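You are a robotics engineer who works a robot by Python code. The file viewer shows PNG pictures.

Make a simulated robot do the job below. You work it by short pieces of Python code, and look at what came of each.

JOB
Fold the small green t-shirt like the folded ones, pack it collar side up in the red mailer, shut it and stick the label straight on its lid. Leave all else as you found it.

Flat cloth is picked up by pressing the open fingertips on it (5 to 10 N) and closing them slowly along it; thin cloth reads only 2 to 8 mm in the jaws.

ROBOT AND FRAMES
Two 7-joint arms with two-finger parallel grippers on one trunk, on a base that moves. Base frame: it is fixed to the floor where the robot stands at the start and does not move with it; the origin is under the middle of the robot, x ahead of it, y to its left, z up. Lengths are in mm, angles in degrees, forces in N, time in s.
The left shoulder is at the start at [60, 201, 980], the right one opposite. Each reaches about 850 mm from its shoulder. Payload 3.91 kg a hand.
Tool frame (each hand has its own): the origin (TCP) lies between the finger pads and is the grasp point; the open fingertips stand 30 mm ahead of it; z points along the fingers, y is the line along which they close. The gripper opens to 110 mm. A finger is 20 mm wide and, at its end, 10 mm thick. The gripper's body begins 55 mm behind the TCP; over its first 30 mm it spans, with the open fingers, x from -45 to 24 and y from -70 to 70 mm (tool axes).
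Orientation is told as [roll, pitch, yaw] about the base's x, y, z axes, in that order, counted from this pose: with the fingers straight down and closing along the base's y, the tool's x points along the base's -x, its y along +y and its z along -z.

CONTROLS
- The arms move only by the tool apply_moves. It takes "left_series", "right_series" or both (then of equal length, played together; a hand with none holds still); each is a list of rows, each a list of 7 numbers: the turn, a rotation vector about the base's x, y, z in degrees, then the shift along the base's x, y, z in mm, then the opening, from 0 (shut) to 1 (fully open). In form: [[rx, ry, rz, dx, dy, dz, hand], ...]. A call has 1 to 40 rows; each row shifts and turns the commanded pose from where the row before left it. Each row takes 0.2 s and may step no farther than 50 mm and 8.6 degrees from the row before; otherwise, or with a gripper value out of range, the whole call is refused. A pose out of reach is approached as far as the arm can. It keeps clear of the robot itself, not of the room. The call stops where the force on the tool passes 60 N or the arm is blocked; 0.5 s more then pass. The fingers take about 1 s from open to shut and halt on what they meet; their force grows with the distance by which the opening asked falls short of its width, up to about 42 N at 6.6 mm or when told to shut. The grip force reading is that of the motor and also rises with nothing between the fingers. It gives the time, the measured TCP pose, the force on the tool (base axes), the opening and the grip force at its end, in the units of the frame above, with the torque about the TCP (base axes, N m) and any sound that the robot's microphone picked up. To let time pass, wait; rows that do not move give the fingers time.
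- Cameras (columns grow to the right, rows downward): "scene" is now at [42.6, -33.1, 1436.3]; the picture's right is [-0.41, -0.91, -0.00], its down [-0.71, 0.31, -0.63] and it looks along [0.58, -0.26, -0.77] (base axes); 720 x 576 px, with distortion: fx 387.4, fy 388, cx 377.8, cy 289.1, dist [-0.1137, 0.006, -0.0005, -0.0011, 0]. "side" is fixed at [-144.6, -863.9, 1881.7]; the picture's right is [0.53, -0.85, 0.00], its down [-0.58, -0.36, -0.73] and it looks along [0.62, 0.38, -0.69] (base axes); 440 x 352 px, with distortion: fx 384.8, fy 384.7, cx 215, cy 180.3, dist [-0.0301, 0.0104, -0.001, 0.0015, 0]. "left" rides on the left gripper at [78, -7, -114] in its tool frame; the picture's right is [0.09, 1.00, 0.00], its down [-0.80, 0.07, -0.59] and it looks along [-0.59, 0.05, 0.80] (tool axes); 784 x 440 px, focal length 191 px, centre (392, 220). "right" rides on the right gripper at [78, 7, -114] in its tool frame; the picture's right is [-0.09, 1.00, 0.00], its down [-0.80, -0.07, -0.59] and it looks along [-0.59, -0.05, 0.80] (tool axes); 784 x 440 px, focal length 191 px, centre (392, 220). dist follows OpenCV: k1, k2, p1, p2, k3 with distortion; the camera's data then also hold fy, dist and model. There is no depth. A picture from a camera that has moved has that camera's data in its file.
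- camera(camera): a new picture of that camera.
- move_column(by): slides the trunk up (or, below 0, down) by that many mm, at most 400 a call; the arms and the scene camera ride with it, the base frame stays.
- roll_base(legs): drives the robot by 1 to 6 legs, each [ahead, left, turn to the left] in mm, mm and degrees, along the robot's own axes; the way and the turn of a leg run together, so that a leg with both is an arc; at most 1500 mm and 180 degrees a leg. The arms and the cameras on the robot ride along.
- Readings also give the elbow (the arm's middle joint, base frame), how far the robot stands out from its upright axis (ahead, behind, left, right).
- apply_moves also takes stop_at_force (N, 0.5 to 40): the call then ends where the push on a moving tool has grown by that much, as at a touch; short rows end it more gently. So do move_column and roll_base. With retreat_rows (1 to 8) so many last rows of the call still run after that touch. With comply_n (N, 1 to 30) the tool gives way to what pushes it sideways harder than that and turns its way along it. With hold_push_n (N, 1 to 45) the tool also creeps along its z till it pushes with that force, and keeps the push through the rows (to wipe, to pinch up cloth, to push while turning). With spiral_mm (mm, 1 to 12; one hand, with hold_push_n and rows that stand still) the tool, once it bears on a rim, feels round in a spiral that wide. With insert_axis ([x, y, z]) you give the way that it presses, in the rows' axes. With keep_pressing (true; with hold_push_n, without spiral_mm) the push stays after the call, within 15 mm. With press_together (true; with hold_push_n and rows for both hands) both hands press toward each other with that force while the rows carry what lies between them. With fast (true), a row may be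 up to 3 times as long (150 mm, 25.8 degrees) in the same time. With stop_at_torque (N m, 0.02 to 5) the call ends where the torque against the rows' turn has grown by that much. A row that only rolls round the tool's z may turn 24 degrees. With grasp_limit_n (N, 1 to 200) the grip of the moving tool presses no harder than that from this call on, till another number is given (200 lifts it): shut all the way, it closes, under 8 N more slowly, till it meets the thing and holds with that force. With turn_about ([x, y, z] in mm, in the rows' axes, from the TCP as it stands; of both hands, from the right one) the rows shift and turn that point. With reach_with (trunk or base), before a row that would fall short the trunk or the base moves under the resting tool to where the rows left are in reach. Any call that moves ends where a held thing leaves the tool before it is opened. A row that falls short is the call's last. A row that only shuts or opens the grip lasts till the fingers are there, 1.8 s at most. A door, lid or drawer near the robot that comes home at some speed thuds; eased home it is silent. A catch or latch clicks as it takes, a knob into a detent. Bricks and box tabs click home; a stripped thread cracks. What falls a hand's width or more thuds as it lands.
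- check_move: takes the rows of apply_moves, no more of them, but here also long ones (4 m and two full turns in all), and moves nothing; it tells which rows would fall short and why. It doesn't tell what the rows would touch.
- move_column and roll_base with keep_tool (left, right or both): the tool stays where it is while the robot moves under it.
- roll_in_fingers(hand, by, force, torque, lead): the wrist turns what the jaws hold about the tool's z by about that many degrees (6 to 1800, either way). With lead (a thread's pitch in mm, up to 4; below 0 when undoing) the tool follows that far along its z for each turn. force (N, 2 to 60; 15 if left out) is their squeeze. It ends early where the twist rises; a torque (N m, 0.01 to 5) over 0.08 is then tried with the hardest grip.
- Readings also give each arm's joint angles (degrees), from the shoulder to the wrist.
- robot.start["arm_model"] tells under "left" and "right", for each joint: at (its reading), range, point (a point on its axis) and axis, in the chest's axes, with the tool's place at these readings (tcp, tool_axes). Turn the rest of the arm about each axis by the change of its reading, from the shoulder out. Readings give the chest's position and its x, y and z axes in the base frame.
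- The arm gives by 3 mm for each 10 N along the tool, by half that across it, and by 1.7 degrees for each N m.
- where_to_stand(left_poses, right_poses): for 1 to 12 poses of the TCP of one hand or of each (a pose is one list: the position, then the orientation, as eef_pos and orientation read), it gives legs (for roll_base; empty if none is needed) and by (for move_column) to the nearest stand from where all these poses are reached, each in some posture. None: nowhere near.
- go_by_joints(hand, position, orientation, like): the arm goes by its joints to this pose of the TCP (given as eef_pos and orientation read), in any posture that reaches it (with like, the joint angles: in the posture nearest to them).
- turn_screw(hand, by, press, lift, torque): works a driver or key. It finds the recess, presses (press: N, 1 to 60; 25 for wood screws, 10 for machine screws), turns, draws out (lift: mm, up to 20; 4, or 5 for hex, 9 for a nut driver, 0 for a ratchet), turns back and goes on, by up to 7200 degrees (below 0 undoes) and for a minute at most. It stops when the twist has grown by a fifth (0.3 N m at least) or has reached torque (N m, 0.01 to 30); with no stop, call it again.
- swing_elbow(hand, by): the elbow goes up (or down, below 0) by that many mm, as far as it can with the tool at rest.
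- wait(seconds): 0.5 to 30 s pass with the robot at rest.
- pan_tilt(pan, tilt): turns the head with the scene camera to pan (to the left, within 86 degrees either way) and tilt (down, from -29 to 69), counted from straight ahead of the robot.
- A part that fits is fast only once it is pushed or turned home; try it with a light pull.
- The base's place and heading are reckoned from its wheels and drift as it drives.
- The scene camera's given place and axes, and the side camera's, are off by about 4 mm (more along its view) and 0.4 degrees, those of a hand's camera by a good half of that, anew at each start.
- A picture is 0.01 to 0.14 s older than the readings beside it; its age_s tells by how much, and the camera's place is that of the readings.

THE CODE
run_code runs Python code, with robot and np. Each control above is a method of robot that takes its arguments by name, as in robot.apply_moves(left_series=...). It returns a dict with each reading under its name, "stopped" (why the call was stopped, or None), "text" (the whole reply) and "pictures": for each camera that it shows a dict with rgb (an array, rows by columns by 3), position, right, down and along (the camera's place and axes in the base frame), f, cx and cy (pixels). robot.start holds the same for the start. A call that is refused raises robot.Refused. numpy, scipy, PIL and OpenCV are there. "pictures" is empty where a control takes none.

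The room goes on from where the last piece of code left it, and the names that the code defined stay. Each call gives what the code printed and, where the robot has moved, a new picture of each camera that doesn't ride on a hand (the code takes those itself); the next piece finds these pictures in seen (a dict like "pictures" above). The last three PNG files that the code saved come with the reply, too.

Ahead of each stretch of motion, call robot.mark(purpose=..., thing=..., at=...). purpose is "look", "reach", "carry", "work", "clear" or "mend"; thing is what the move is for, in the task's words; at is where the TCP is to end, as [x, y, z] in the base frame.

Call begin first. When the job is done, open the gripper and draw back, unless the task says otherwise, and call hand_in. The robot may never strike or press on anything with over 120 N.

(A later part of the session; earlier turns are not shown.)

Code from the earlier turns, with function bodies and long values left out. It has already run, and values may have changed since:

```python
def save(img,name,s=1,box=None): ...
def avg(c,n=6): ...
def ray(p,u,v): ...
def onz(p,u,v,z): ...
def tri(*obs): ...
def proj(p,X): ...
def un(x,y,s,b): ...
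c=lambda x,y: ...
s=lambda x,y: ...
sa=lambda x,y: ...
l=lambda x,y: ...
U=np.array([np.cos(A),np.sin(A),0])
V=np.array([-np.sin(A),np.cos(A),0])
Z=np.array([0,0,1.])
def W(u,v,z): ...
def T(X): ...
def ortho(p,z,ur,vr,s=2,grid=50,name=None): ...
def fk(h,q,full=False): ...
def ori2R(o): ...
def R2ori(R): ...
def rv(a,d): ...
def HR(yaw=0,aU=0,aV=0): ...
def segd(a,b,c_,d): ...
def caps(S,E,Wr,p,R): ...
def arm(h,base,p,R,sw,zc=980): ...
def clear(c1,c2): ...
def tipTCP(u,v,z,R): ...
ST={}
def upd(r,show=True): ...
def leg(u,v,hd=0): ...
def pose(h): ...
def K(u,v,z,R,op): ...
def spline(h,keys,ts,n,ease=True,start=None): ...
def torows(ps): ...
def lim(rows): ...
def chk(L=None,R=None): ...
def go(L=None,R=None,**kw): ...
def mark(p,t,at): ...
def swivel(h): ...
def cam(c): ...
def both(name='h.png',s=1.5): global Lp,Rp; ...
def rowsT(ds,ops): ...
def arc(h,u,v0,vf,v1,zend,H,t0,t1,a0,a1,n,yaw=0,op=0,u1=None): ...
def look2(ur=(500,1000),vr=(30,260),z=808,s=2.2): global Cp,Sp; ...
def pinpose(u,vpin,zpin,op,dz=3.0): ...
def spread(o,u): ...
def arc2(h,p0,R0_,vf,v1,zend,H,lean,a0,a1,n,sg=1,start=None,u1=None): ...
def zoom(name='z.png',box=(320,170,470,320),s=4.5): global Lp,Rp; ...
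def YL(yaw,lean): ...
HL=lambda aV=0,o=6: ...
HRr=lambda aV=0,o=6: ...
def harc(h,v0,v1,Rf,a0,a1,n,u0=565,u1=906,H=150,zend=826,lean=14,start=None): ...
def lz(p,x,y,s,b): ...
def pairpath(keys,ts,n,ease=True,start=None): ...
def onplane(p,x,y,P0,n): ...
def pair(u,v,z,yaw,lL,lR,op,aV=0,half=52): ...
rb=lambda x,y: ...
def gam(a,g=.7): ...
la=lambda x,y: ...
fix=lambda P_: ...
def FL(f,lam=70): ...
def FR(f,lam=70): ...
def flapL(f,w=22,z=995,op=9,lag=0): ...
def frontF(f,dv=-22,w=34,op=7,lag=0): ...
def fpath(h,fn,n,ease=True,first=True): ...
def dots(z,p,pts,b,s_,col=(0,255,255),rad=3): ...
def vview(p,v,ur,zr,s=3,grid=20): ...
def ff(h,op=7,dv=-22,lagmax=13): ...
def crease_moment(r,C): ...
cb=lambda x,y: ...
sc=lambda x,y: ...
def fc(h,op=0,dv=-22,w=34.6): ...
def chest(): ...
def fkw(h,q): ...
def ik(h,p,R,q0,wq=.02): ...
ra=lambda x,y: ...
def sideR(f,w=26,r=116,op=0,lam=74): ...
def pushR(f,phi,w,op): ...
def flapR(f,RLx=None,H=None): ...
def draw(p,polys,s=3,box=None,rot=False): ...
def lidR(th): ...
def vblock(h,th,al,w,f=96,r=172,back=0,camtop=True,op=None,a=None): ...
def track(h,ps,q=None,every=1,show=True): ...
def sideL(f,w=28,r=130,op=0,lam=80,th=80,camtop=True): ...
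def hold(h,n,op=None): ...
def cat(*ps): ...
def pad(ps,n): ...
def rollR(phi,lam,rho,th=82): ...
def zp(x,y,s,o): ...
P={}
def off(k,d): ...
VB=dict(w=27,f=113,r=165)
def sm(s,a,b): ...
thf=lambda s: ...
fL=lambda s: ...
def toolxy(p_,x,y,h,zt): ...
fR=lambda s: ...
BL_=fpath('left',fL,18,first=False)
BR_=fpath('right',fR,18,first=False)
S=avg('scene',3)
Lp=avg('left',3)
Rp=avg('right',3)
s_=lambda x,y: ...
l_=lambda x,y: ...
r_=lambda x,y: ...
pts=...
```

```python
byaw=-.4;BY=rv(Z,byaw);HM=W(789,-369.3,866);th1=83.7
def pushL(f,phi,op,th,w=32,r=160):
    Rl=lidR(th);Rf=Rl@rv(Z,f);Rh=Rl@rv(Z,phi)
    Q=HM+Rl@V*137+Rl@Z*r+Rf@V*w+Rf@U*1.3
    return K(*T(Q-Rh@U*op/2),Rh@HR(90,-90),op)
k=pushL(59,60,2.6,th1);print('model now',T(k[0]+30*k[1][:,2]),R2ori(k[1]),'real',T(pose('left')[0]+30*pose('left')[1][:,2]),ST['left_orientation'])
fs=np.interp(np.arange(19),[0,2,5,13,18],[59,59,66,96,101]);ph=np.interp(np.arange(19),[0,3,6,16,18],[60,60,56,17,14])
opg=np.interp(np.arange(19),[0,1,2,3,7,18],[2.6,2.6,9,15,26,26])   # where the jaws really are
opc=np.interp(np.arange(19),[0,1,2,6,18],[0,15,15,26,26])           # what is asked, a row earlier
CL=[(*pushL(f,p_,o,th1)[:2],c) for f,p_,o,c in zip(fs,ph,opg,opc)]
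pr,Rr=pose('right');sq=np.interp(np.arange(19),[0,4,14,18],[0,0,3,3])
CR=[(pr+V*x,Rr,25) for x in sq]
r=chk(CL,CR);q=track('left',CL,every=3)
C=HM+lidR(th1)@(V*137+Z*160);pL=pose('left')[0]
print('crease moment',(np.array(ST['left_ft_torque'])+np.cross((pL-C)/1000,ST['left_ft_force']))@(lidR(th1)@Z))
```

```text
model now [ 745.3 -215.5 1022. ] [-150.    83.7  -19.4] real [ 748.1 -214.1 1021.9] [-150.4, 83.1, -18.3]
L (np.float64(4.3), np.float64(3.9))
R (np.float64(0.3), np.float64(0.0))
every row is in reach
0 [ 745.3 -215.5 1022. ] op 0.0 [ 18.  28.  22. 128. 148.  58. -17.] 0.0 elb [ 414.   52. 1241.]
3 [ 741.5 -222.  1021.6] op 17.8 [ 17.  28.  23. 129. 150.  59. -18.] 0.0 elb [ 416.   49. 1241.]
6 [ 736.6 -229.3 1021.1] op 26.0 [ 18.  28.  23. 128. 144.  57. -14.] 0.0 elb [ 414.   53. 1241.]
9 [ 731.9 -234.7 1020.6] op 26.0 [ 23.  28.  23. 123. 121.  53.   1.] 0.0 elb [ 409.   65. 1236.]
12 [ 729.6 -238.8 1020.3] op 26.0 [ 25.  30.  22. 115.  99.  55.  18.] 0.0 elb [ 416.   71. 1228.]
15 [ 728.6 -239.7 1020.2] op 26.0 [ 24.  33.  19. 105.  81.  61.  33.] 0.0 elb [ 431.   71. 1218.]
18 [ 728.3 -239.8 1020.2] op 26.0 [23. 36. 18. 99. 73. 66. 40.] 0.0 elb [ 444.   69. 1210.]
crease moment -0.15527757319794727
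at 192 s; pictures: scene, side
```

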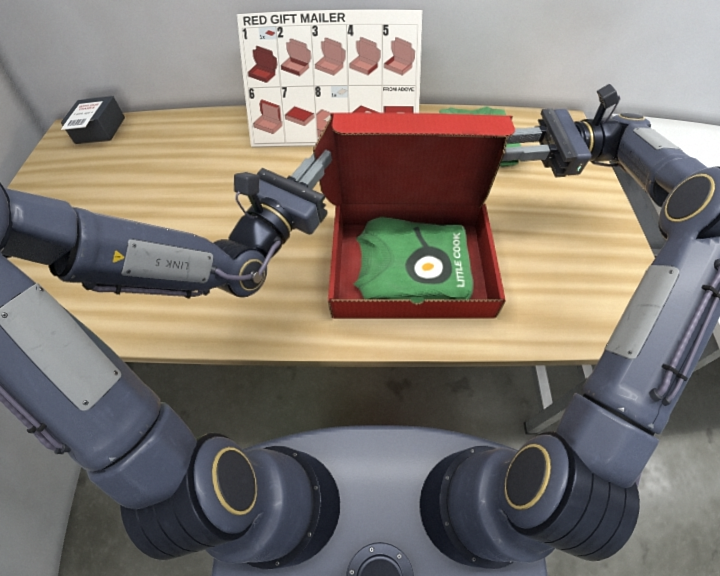

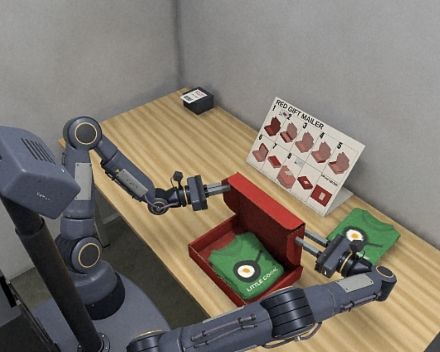

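```python
mark('work',"the mailer lid's left side flap",CL[-1][0])
r=go(CL,CR)
Lp=avg('left',3);Rp=avg('right',3);S=avg('scene',3)
save(S['rgb'],'s.png',4,(220,70,580,330));save(Lp['rgb'],'a.png',6,(330,70,490,260));save(Rp['rgb'],'b.png',6,(300,70,460,260))
```

```text
t 196.4 stopped None base [91.4, -345.7, -19.6] chest [92.9, -346.2, 978.1]
left T [ 724.7 -209.  1018.8] tip [ 732.5 -238.  1020.1] ori [-112.1, 83.4, -25.9] F [-1.  6.  1.] open 26.4 grip 0.7 q [24.2, 35.9, 19.5, 99.8, 74.4, 65.1, 38.0] elb [ 441.4   72.7 1208. ]
right T [ 762.5 -521.1 1029.9] tip [ 758.7 -491.4 1029.2] ori [79.0, 83.2, -22.7] F [ 1.6 -5.2 -0.9] open 24.7 grip 1.3 q [21.1, 51.0, 3.5, 54.4, 58.4, 107.7, 61.1] elb [ 500.8 -662.  1146. ]
  >> ["left joints allow a turn about the tool's z of: [310.0, -130.0]", "right joints allow a turn about the tool's z of: [110.0, -280.0]"]
at 197 s; pictures: scene, side, s.png, a.png, b.png
```

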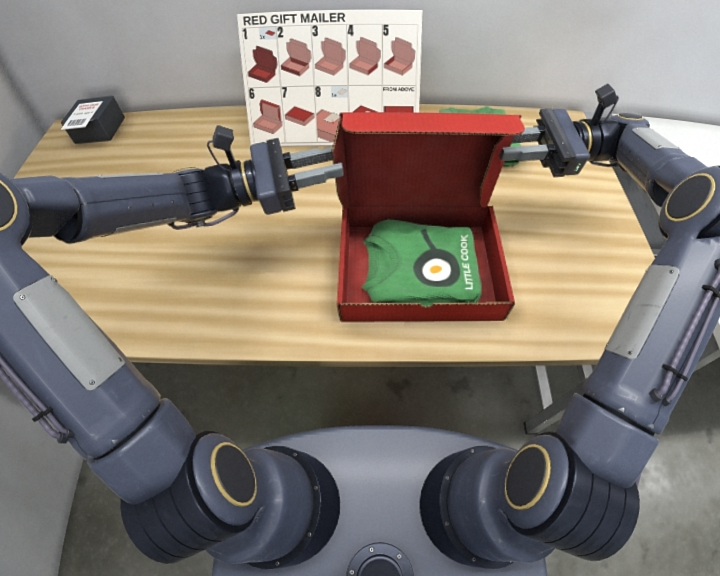

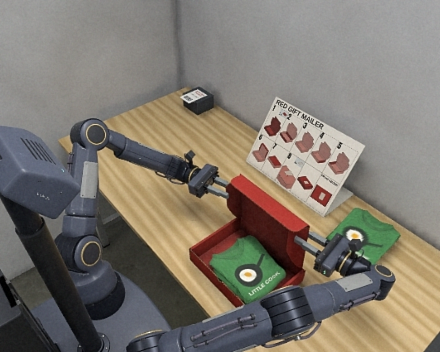

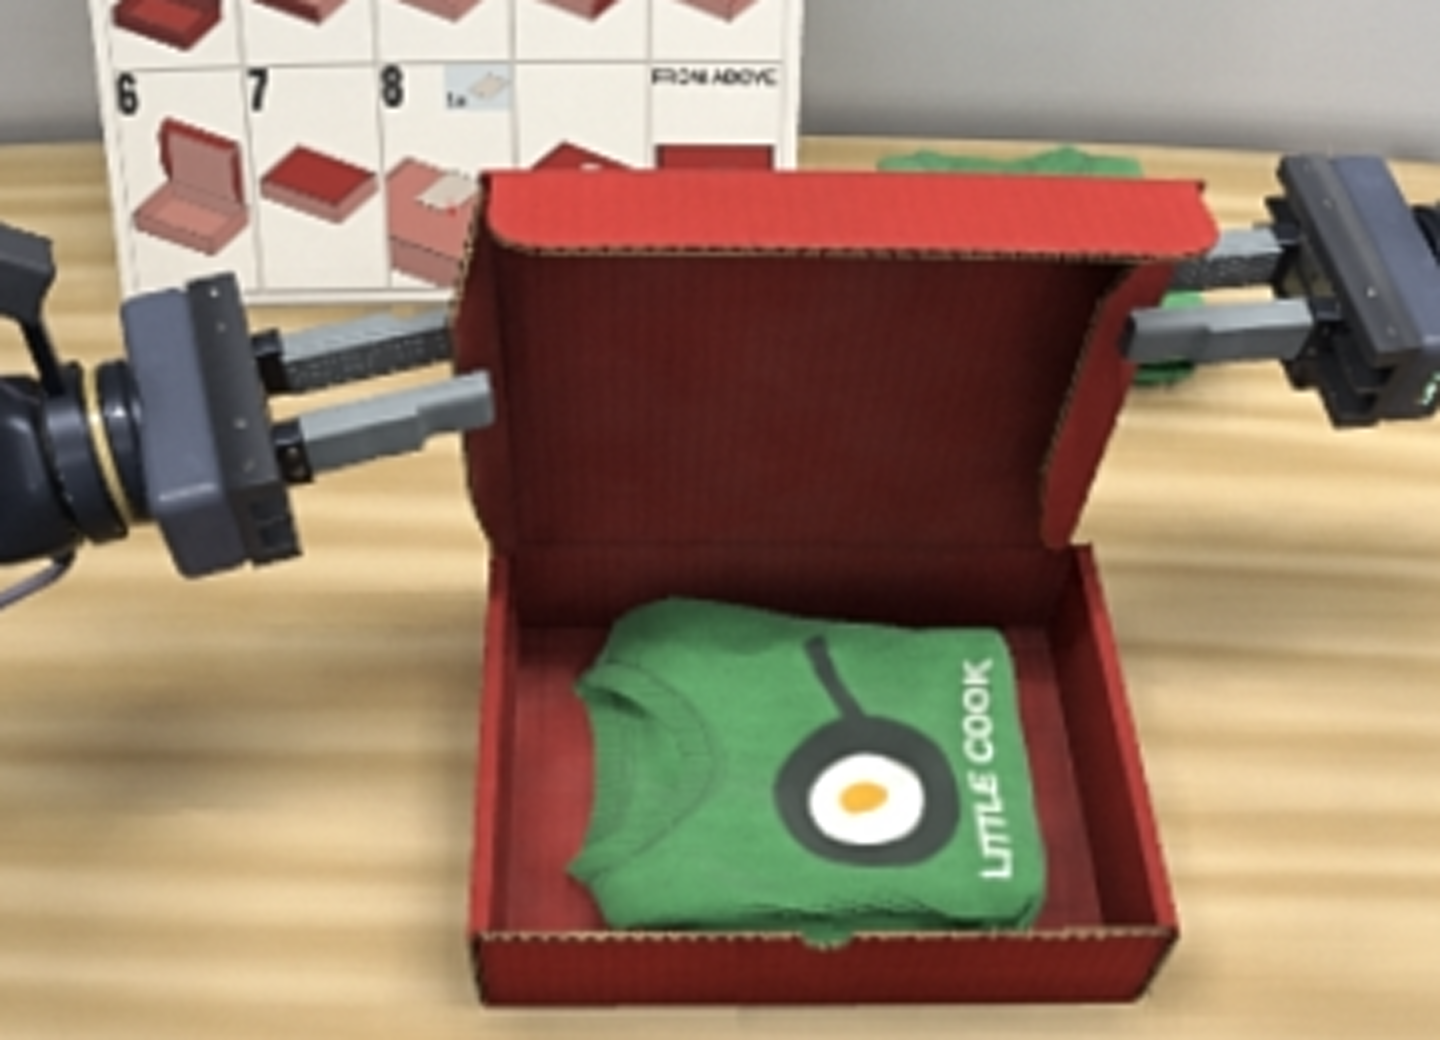

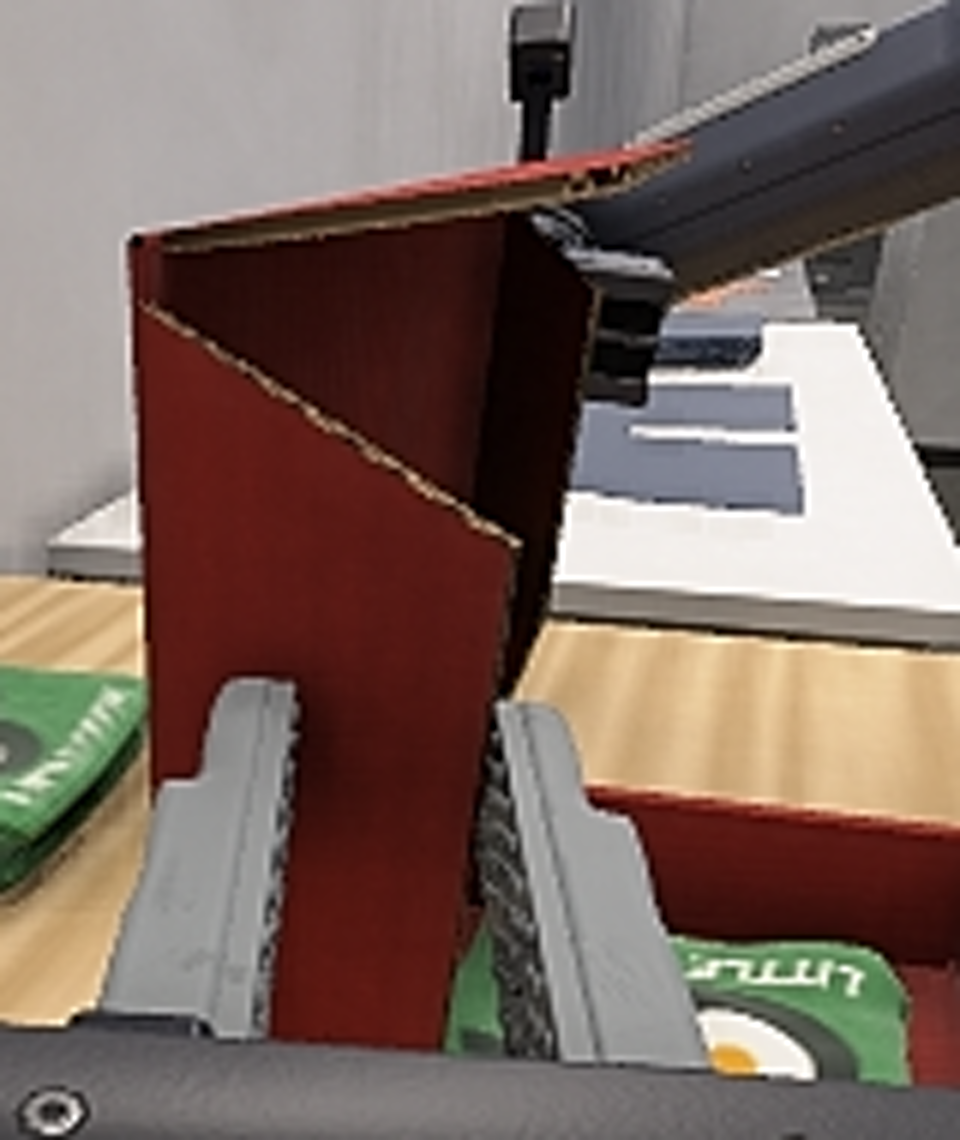

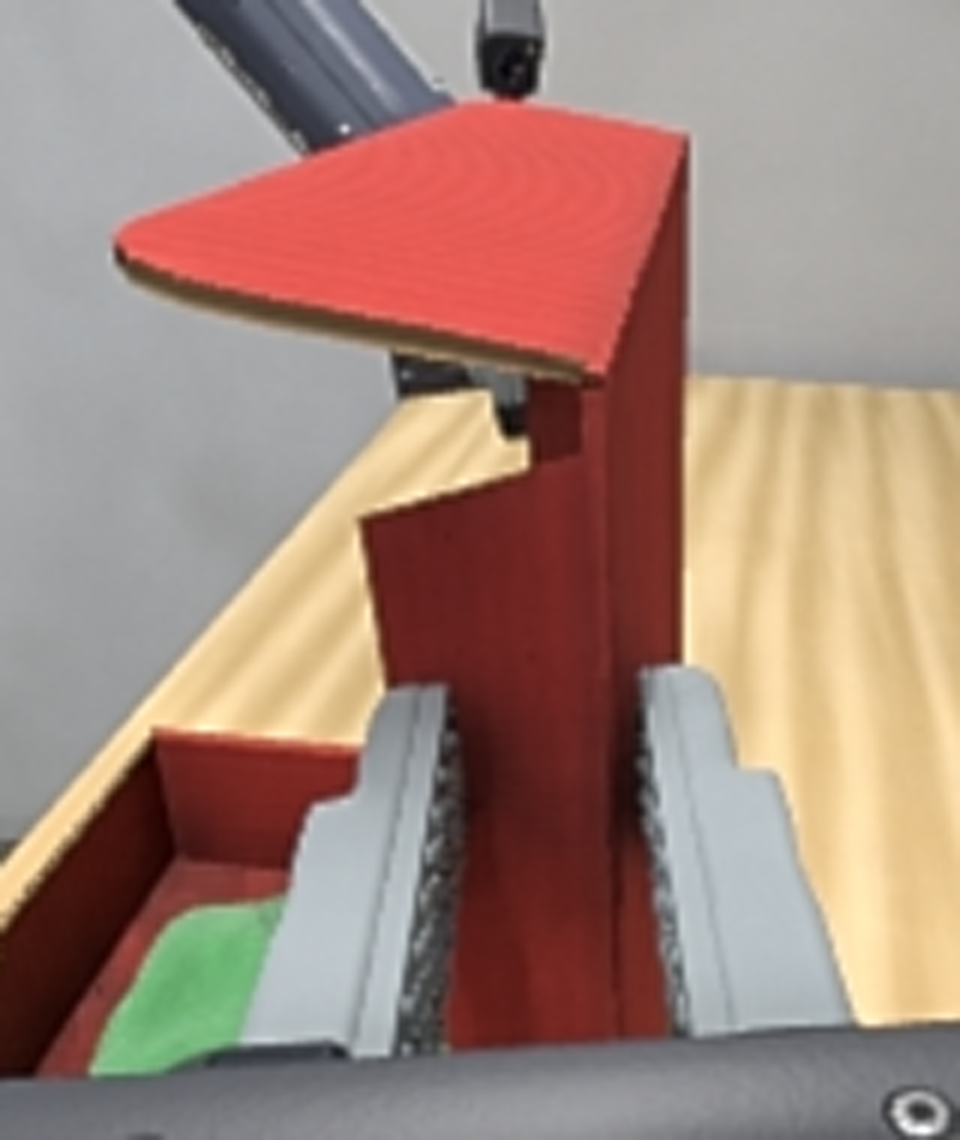

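```python
s_=lambda x,y:(S,*zp(x,y,4,(220,70)));l_=lambda x,y:(Lp,*zp(x,y,6,(330,70)));r_=lambda x,y:(Rp,*zp(x,y,6,(300,70)))
pts={'lidTL':[s_(483,175),l_(134,238),r_(686,137)],'lidTR':[s_(1204,182),r_(602,378)],
'LflapC':[s_(452,322),l_(518,544)],'RflapC':[r_(360,519),l_(599,288),s_(1097,308)],'FRin':[s_(1160,930)],'FLin':[s_(487,934),r_(156,733)]}
for k,o in pts.items():
    if len(o)>1:
        X,e=tri(*o);P[k]=X;print(k,T(X),e)
ortho(S,865,(540,830),(-570,-190),3,50,'o.png')
```

```text
lidTL [ 764.8 -246.5 1082.4] [0.4, 1.0, 0.9]
lidTR [ 766.  -521.8 1083.1] [0.9, 0.9]
LflapC [ 715.2 -235.  1051.5] [1.7, 1.7]
RflapC [ 729.4 -479.3 1052.3] [1.9, 0.3, 2.1]
FLin [ 564.  -238.3  867.2] [3.0, 3.0]
at 197 s; pictures: o.png
```

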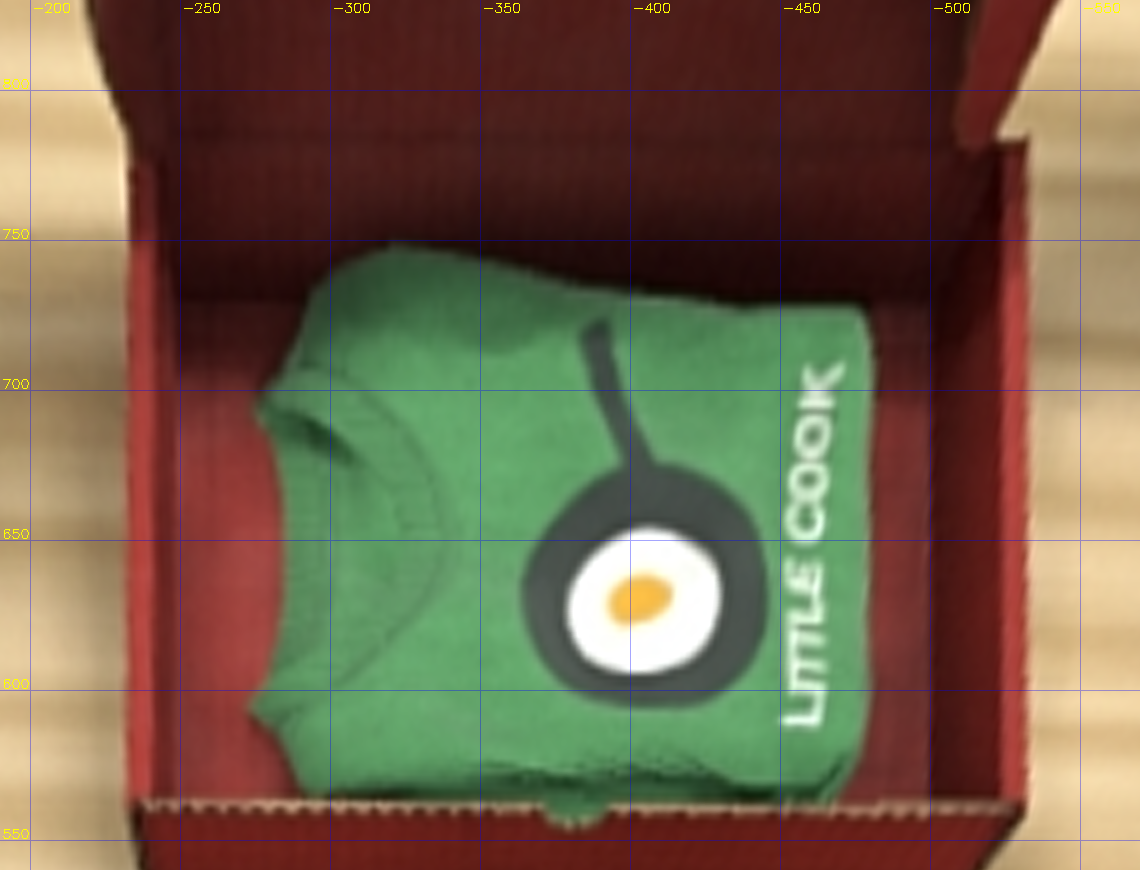

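```python
Rl=rv(Z,-1.2)@rv(V,-2.7);H0=W(793,-368,866)
for x,y in[(395,526),(368,517),(335,490),(297,440),(271,378),(238,195),(364,153)]:
    X=onplane(*s_(x+80,y),H0,Rl@U);d=X-H0;w_,r_0=d@(Rl@V)-137,d@(Rl@Z);print('r',round(r_0,1),'w',round(w_,1),'enters at',round(np.degrees(np.arctan2(w_,r_0)),1))
byaw=0.;BY=rv(Z,byaw);HM=W(783.5,-383.5,866);th1=85.2
k=vblock('right',th1,10,36,f=137,r=164);print(T(k[0]+30*k[1][:,2]),k[2],R2ori(k[1]),'real',T(pose('right')[0]+30*pose('right')[1][:,2]),ST['right_orientation'])
k=pushL(78,16,26,th1,w=27,r=158);print(T(k[0]+30*k[1][:,2]),R2ori(k[1]),'real',T(pose('left')[0]+30*pose('left')[1][:,2]),ST['left_orientation'])
for seq in([(85,10),(80,18),(75,25),(70,32),(65,38),(60,45),(50,47),(40,47),(34,47)],):
    track('right',[vblock('right',th,al,36,f=135,r=164) for th,al in seq])
```

```text
r -0.2 w 6.5 enters at 92.1
r 6.3 w 19.3 enters at 72.0
r 25.4 w 33.5 enters at 52.8
r 59.0 w 47.4 enters at 38.8
r 97.5 w 53.8 enters at 28.9
r 194.3 w 52.5 enters at 15.1
r 213.0 w 0.4 enters at 0.1
[ 759.  -493.  1028.5] 24.930694226516305 [ 80.   85.2 -19. ] real [ 758.7 -491.4 1029.2] [79.0, 83.2, -22.7]
[ 731.8 -243.2 1020.2] [-106.    85.2  -19. ] real [ 732.5 -238.  1020.1] [-112.1, 83.4, -25.9]
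0 [ 758.  -493.8 1028.4] op 25.8 [ 21.  54.   4.  50.  58. 111.  64.] 0.0 elb [ 511. -660. 1133.]
1 [ 744.  -491.9 1025.6] op 26.8 [ 23.  57.  15.  44.  47. 115.  63.] 0.0 elb [ 516. -668. 1114.]
2 [ 730.2 -490.1 1021.5] op 28.1 [ 30.  62.  43.  41.  23. 115.  68.] 0.1 elb [ 515. -694. 1075.]
3 [ 716.9 -488.1 1016.3] op 30.0 [ 34.  68.  69.  43.   0. 115.  72.] 7.3 elb [ 515. -709. 1036.]
4 [ 704.  -486.1 1009.9] op 32.3 [ 34.  65.  64.  47.  -0. 115.  65.] 13.8 elb [ 510. -709. 1056.]
5 [ 691.8 -483.3 1002.4] op 36.0 [ 31.  60.  56.  51.  -0. 115.  55.] 19.5 elb [ 506. -701. 1085.]
6 [ 669.5 -482.4  984.4] op 37.3 [ 33.  58.  58.  56.  -6. 114.  46.] 0.0 elb [ 496. -707. 1095.]
7 [ 650.7 -482.4  962.8] op 37.3 [ 40.  53.  61.  69. -10. 103.  38.] 0.0 elb [ 463. -732. 1110.]
8 [ 641.3 -482.4  948.4] op 37.3 [ 44.  51.  63.  76. -12.  97.  34.] 0.0 elb [ 443. -744. 1116.]
at 197 s; pictures: none, as the robot has not moved
```

```python
thD=lambda s: th1-(th1-77)*sm(s,.15,1)
fL=lambda s: pushL(78+14*sm(s,.05,.85),16-4*s,26,thD(s),w=27,r=158-5*min(1,s/.85))
fR=lambda s: vblock('right',thD(s),10+5*s,36,f=137,r=164-.7*min(1,s*4),op=25)
DL=fpath('left',fL,9,ease=False,first=False);DR=fpath('right',fR,9,ease=False,first=False)
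r=chk(DL,DR)
if 'every row' in r['text']:
    mark('work',"the mailer's lid",DL[-1][0])
    r=go(DL,DR)
    Lp=avg('left',3);Rp=avg('right',3);S=avg('scene',3)
    save(S['rgb'],'s.png',4,(220,70,580,330));save(Lp['rgb'],'a.png',6,(330,70,490,260));save(Rp['rgb'],'b.png',6,(300,70,460,260))
```

```text
L (np.float64(4.7), np.float64(1.6))
R (np.float64(4.2), np.float64(1.7))
every row is in reach
t 198.7 stopped None base [91.4, -345.7, -19.7] chest [92.8, -346.1, 978.1]
left T [ 705.3 -214.  1005. ] tip [ 710.9 -243.4 1007. ] ori [-104.9, 75.0, -22.6] F [0.3 4.7 4. ] open 26.6 grip 2.2 q [25.6, 37.9, 20.2, 101.1, 71.7, 68.2, 27.8] elb [ 448.9   78.4 1198. ]
right T [ 742.  -519.1 1025.1] tip [ 735.7 -489.8 1023.3] ori [76.7, 74.9, -19.7] F [ 0.7 -3.2 -1.5] open 24.6 grip 1.0 q [20.9, 50.0, 4.1, 56.1, 54.0, 110.4, 51.3] elb [ 497.7 -662.  1151. ]
  >> ["left joints allow a turn about the tool's z of: [300.0, -140.0]", "right joints allow a turn about the tool's z of: [120.0, -270.0]"]
at 199 s; pictures: scene, side, s.png, a.png, b.png
```

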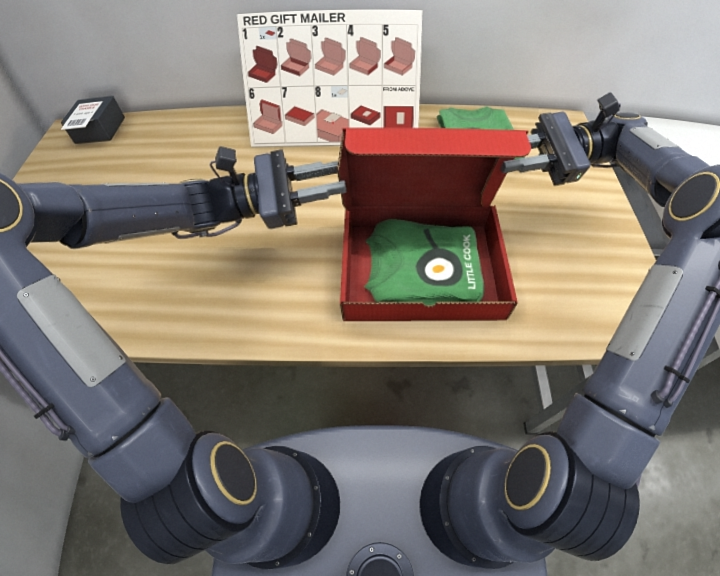

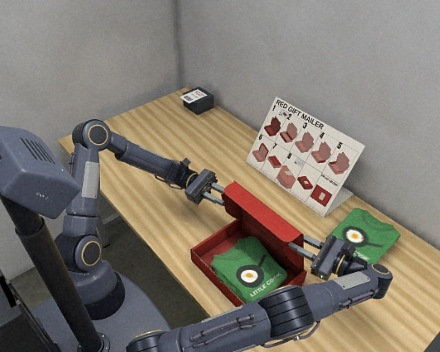

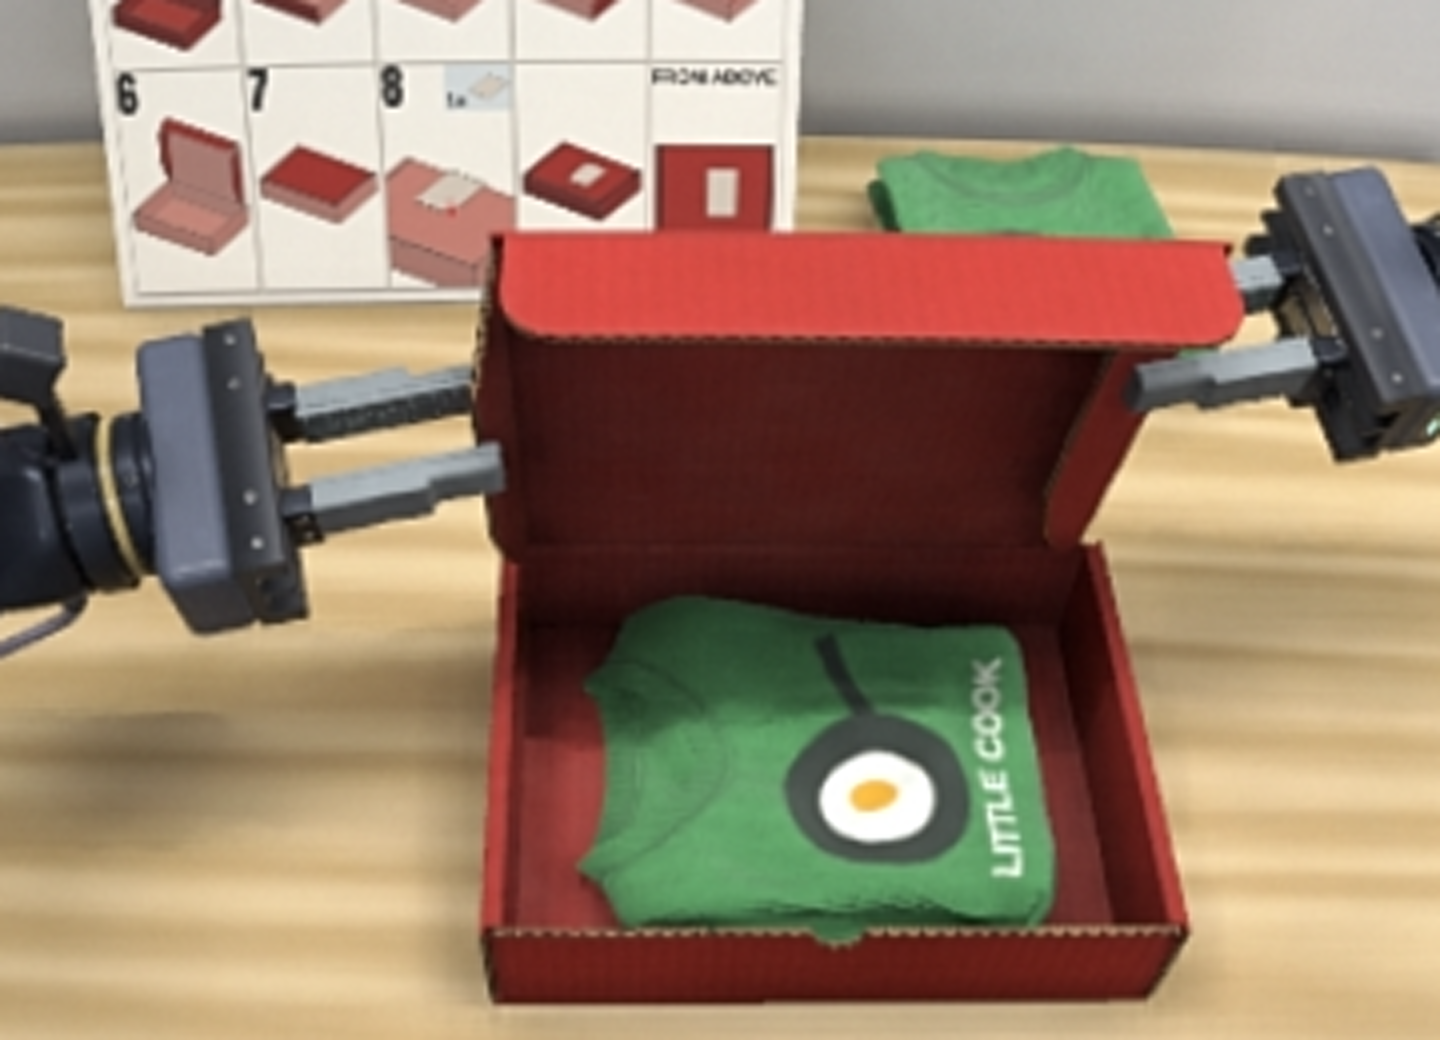

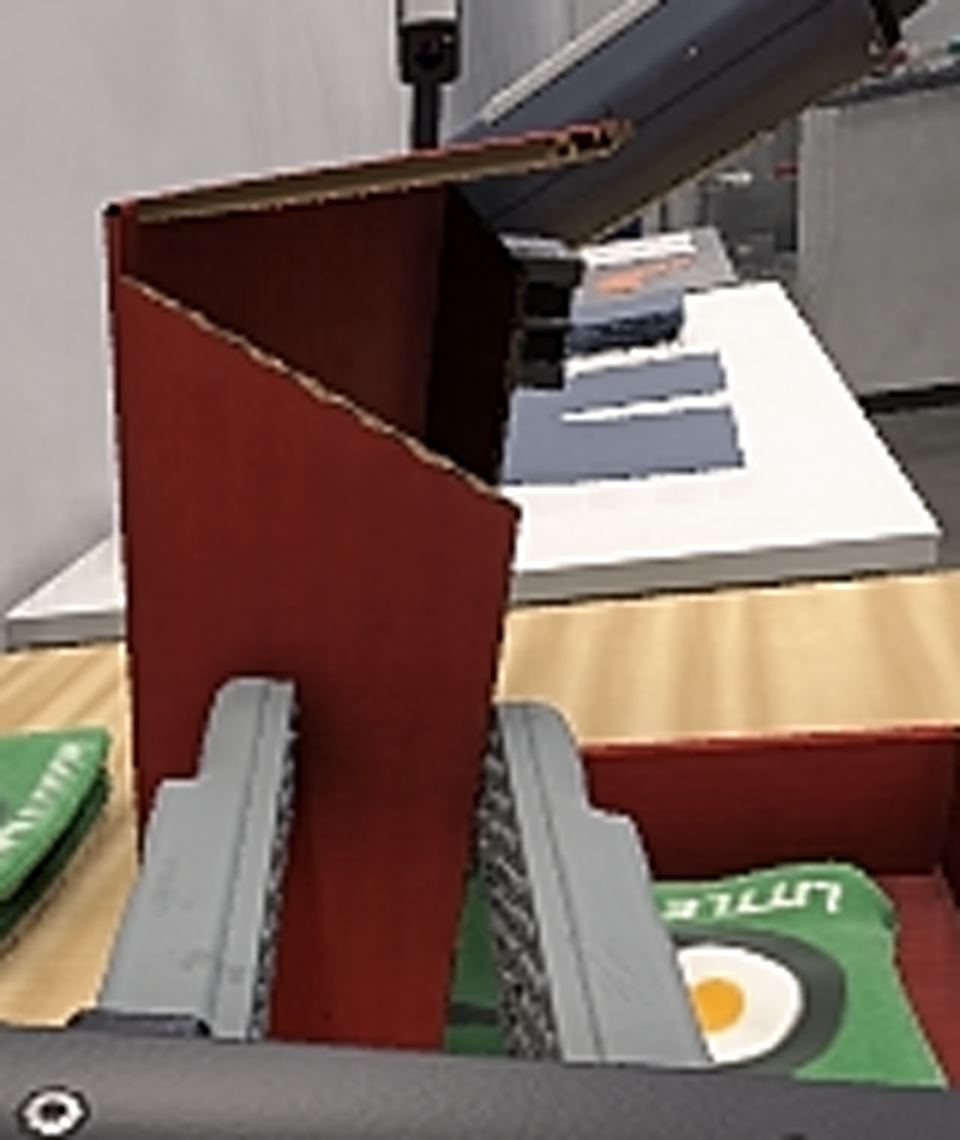

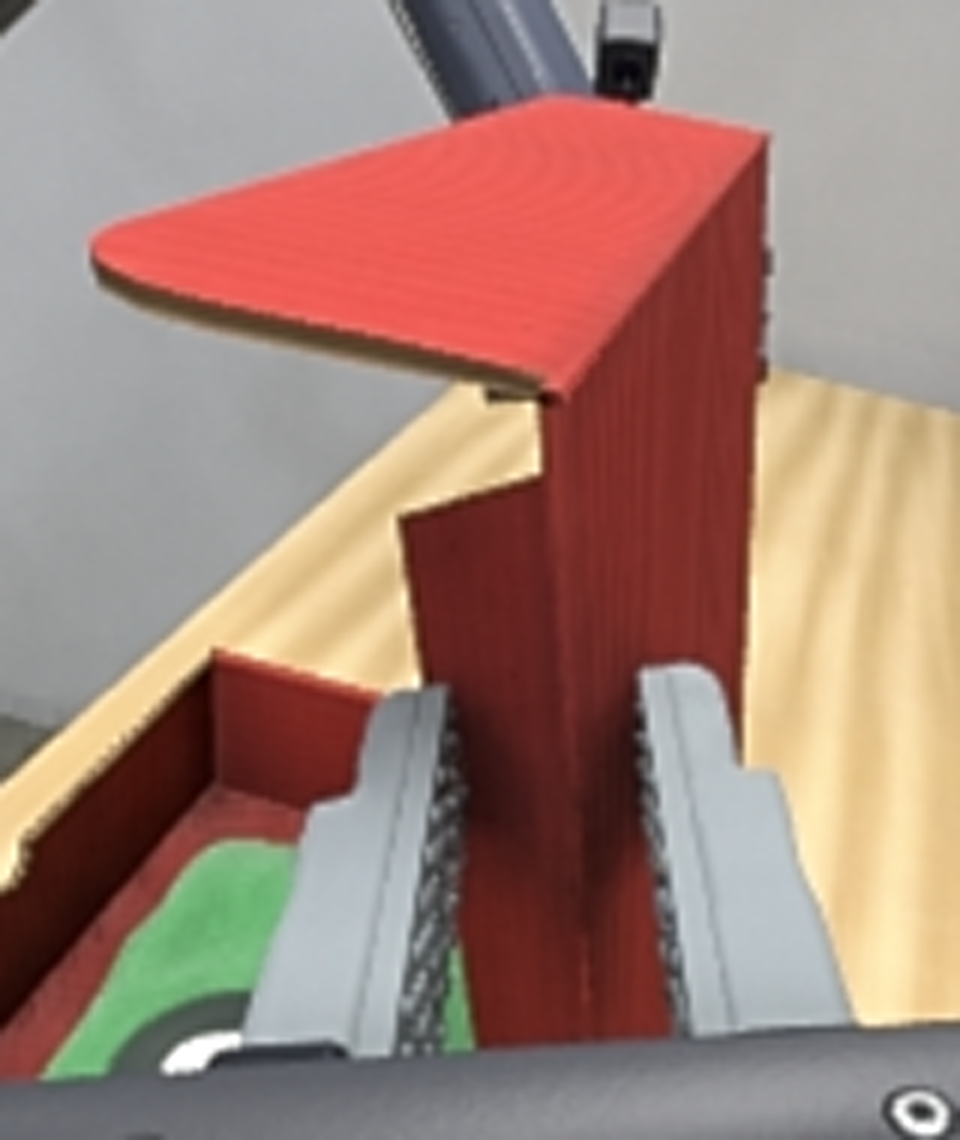

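```python
pts={'lidTL':[s_(492,235),l_(110,208),r_(768,136)],'lidTR':[s_(1230,245),r_(562,402)],
'LflapC':[s_(474,392),l_(519,510)],'RflapC':[r_(400,518),l_(515,258)],'FLin':[s_(499,931),r_(217,652)]}
for k,o in pts.items():
    X,e=tri(*o);P[k]=X;print(k,T(X),e)
S=avg('scene',6)
save(gam(S['rgb'],.6),'s.png',12,(320,150,390,240))
ortho(S,865,(540,830),(-570,-190),3,50,'o.png')
Sd=avg('side',6);save(gam(Sd['rgb'],.7),'d.png',8,(180,165,330,320))
```

```text
lidTL [ 734.3 -251.1 1076.9] [0.6, 0.8, 0.7]
lidTR [ 735.3 -526.3 1077.2] [1.3, 1.3]
LflapC [ 690.1 -243.5 1038.7] [2.3, 2.3]
RflapC [ 710.8 -484.6 1046.5] [0.4, 0.4]
FLin [ 565.2 -243.4  867.5] [3.0, 3.0]
at 199 s; pictures: s.png, o.png, d.png
```

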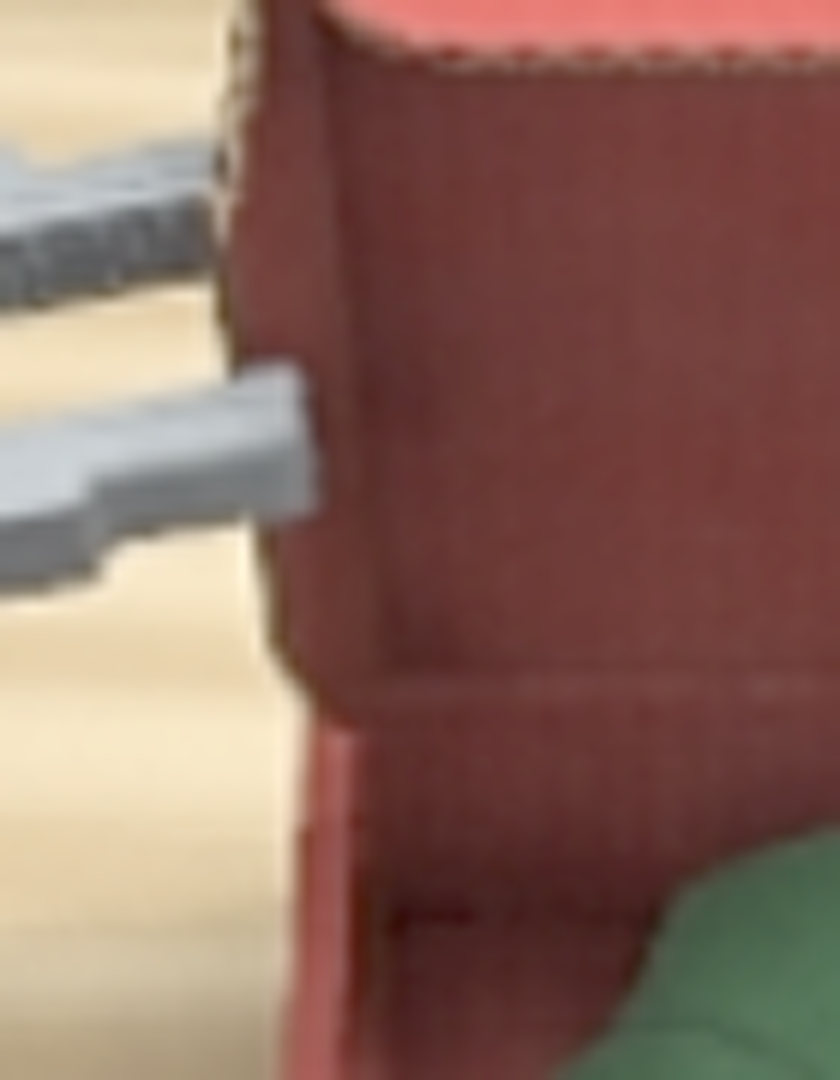

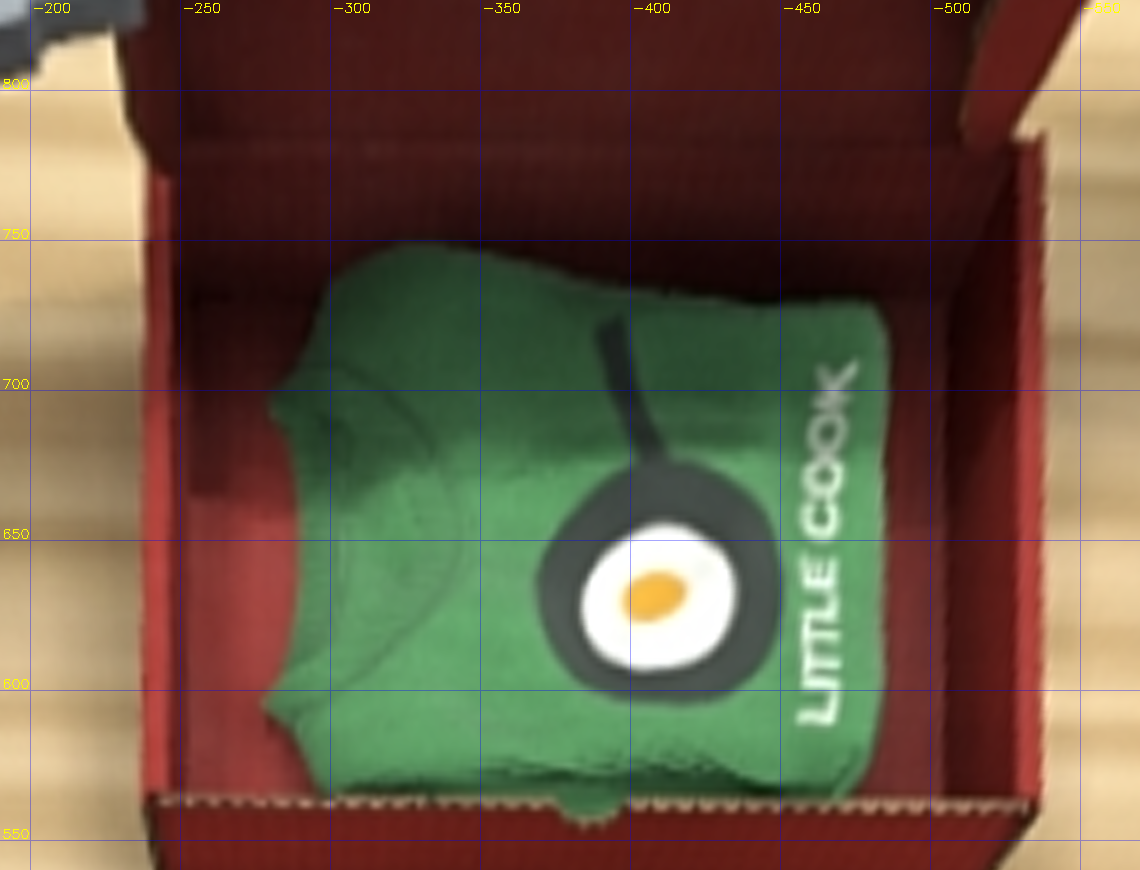

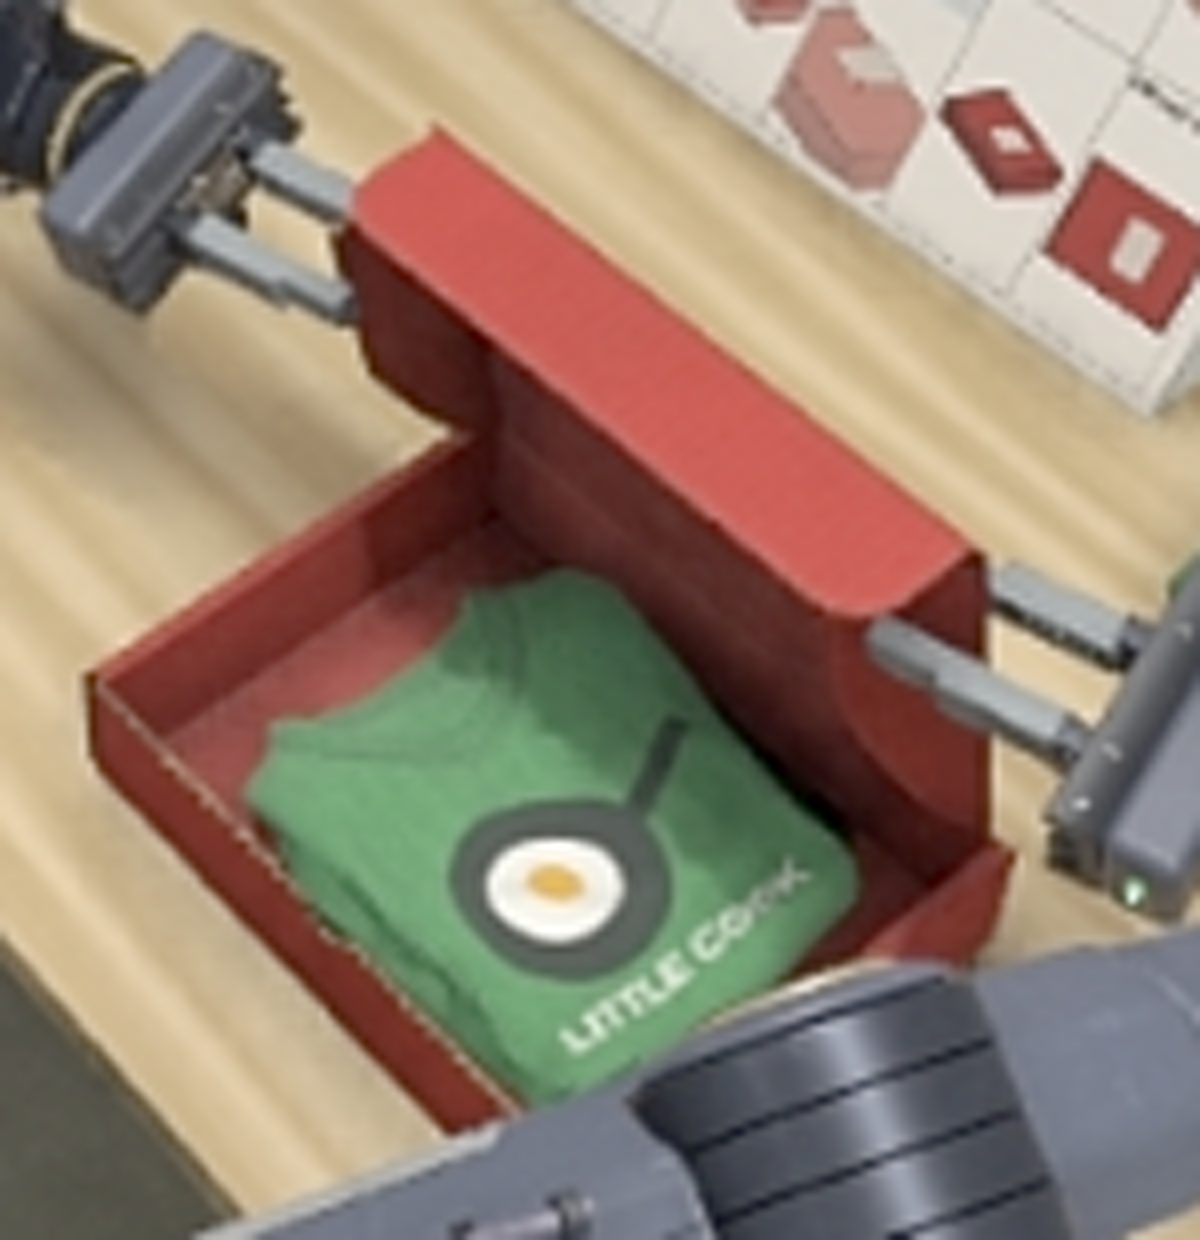

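```python
HM=W(784,-388.5,866);th2=77.
k=vblock('right',th2,15,41,f=143,r=164);print(T(k[0]+30*k[1][:,2]),k[2],'real',T(pose('right')[0]+30*pose('right')[1][:,2]))
k=pushL(82,12,26.5,th2,w=27,r=153);print(T(k[0]+30*k[1][:,2]),'real',T(pose('left')[0]+30*pose('left')[1][:,2]))
thD=lambda s: th2-(th2-49)*s
def fR(s):
    th=thD(s);al=np.interp(th,[49,55,62,70,77],[41,37,30,22,15]);f=min(143,180-al)
    p,R,o=vblock('right',th,al,41,f=f,r=164-.5*s);return (p,R,o)
def fL(s):
    th=thD(s);f=np.interp(th,[49,56,68,77],[94,92.5,88,82]);o=26.5+4.5*sm(s,0,.3)
    return pushL(f,12-1*s,o,th,w=27,r=153-5*s)
DL=fpath('left',fL,16,first=False);DR=fpath('right',fR,16,first=False)
print([round(x[2],1) for x in DR])
r=chk(DL,DR)
```

```text
[ 736.5 -490.5 1023.4] 25.544835097772584 real [ 735.7 -489.8 1023.3]
[ 711.1 -249.2 1006.2] real [ 710.9 -243.4 1007. ]
[np.float64(25.5), np.float64(25.6), np.float64(25.8), np.float64(26.1), np.float64(26.4), np.float64(26.8), np.float64(27.2), np.float64(27.7), np.float64(28.2), np.float64(28.8), np.float64(29.4), np.float64(30.1), np.float64(30.9), np.float64(32.4), np.float64(34.0), np.float64(35.2), np.float64(35.6)]
L (np.float64(6.5), np.float64(2.0))
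R (np.float64(5.6), np.float64(2.8))
every row is in reach
at 199 s; pictures: scene, side
```

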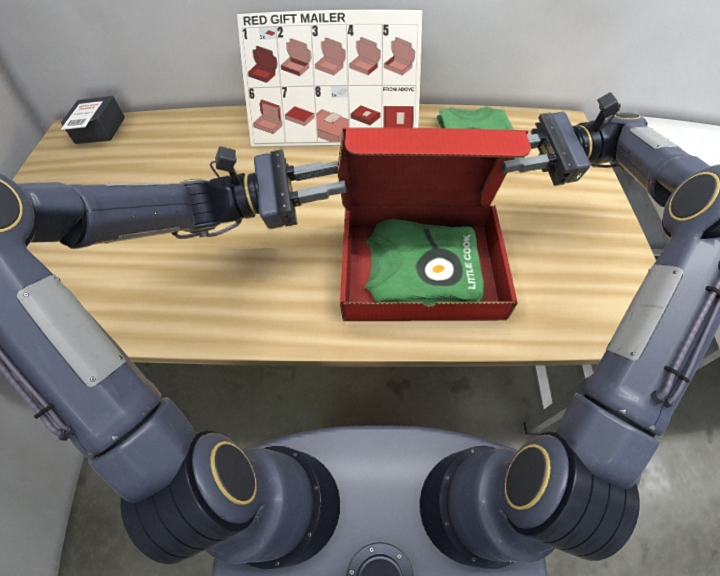

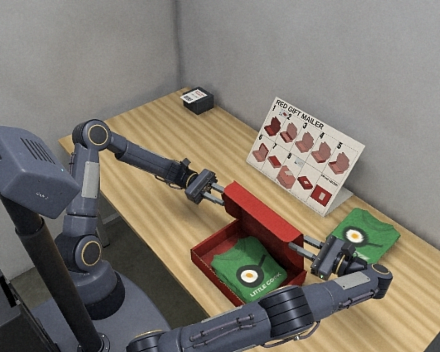

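```python
mark('work',"the mailer's lid",DR[-1][0])
r=go(DL,DR)
Lp=avg('left',3);Rp=avg('right',3);S=avg('scene',4)
save(gam(S['rgb'],.75),'s.png',4,(220,90,600,340));both()
Sd=avg('side',6);save(gam(Sd['rgb'],.7),'d.png',8,(170,165,330,320))
```

```text
t 202.3 stopped None base [91.4, -345.7, -19.6] chest [92.8, -346.2, 978.3]
left T [ 650.  -221.3  945.8] tip [ 653.4 -250.9  949.6] ori [-100.8, 47.3, -20.3] F [-0.9  4.4  2.1] open 29.8 grip 0.8 q [31.6, 45.0, 22.0, 109.3, 68.4, 69.9, -12.9] elb [ 465.1  102.  1160. ]
right T [ 680.9 -506.2  994.8] tip [ 667.1 -482.6  982.4] ori [52.7, 47.1, -17.8] F [ 1.8 -4.9 -0.3] open 35.2 grip 4.5 q [17.2, 43.8, 8.0, 63.7, 26.8, 109.9, 20.0] elb [ 478.6 -649.6 1184. ]
  >> ["left joints allow a turn about the tool's z of: [250.0, -190.0]", "right joints allow a turn about the tool's z of: [160.0, -240.0]"]
at 202 s; pictures: scene, side, s.png, h.png, d.png
```

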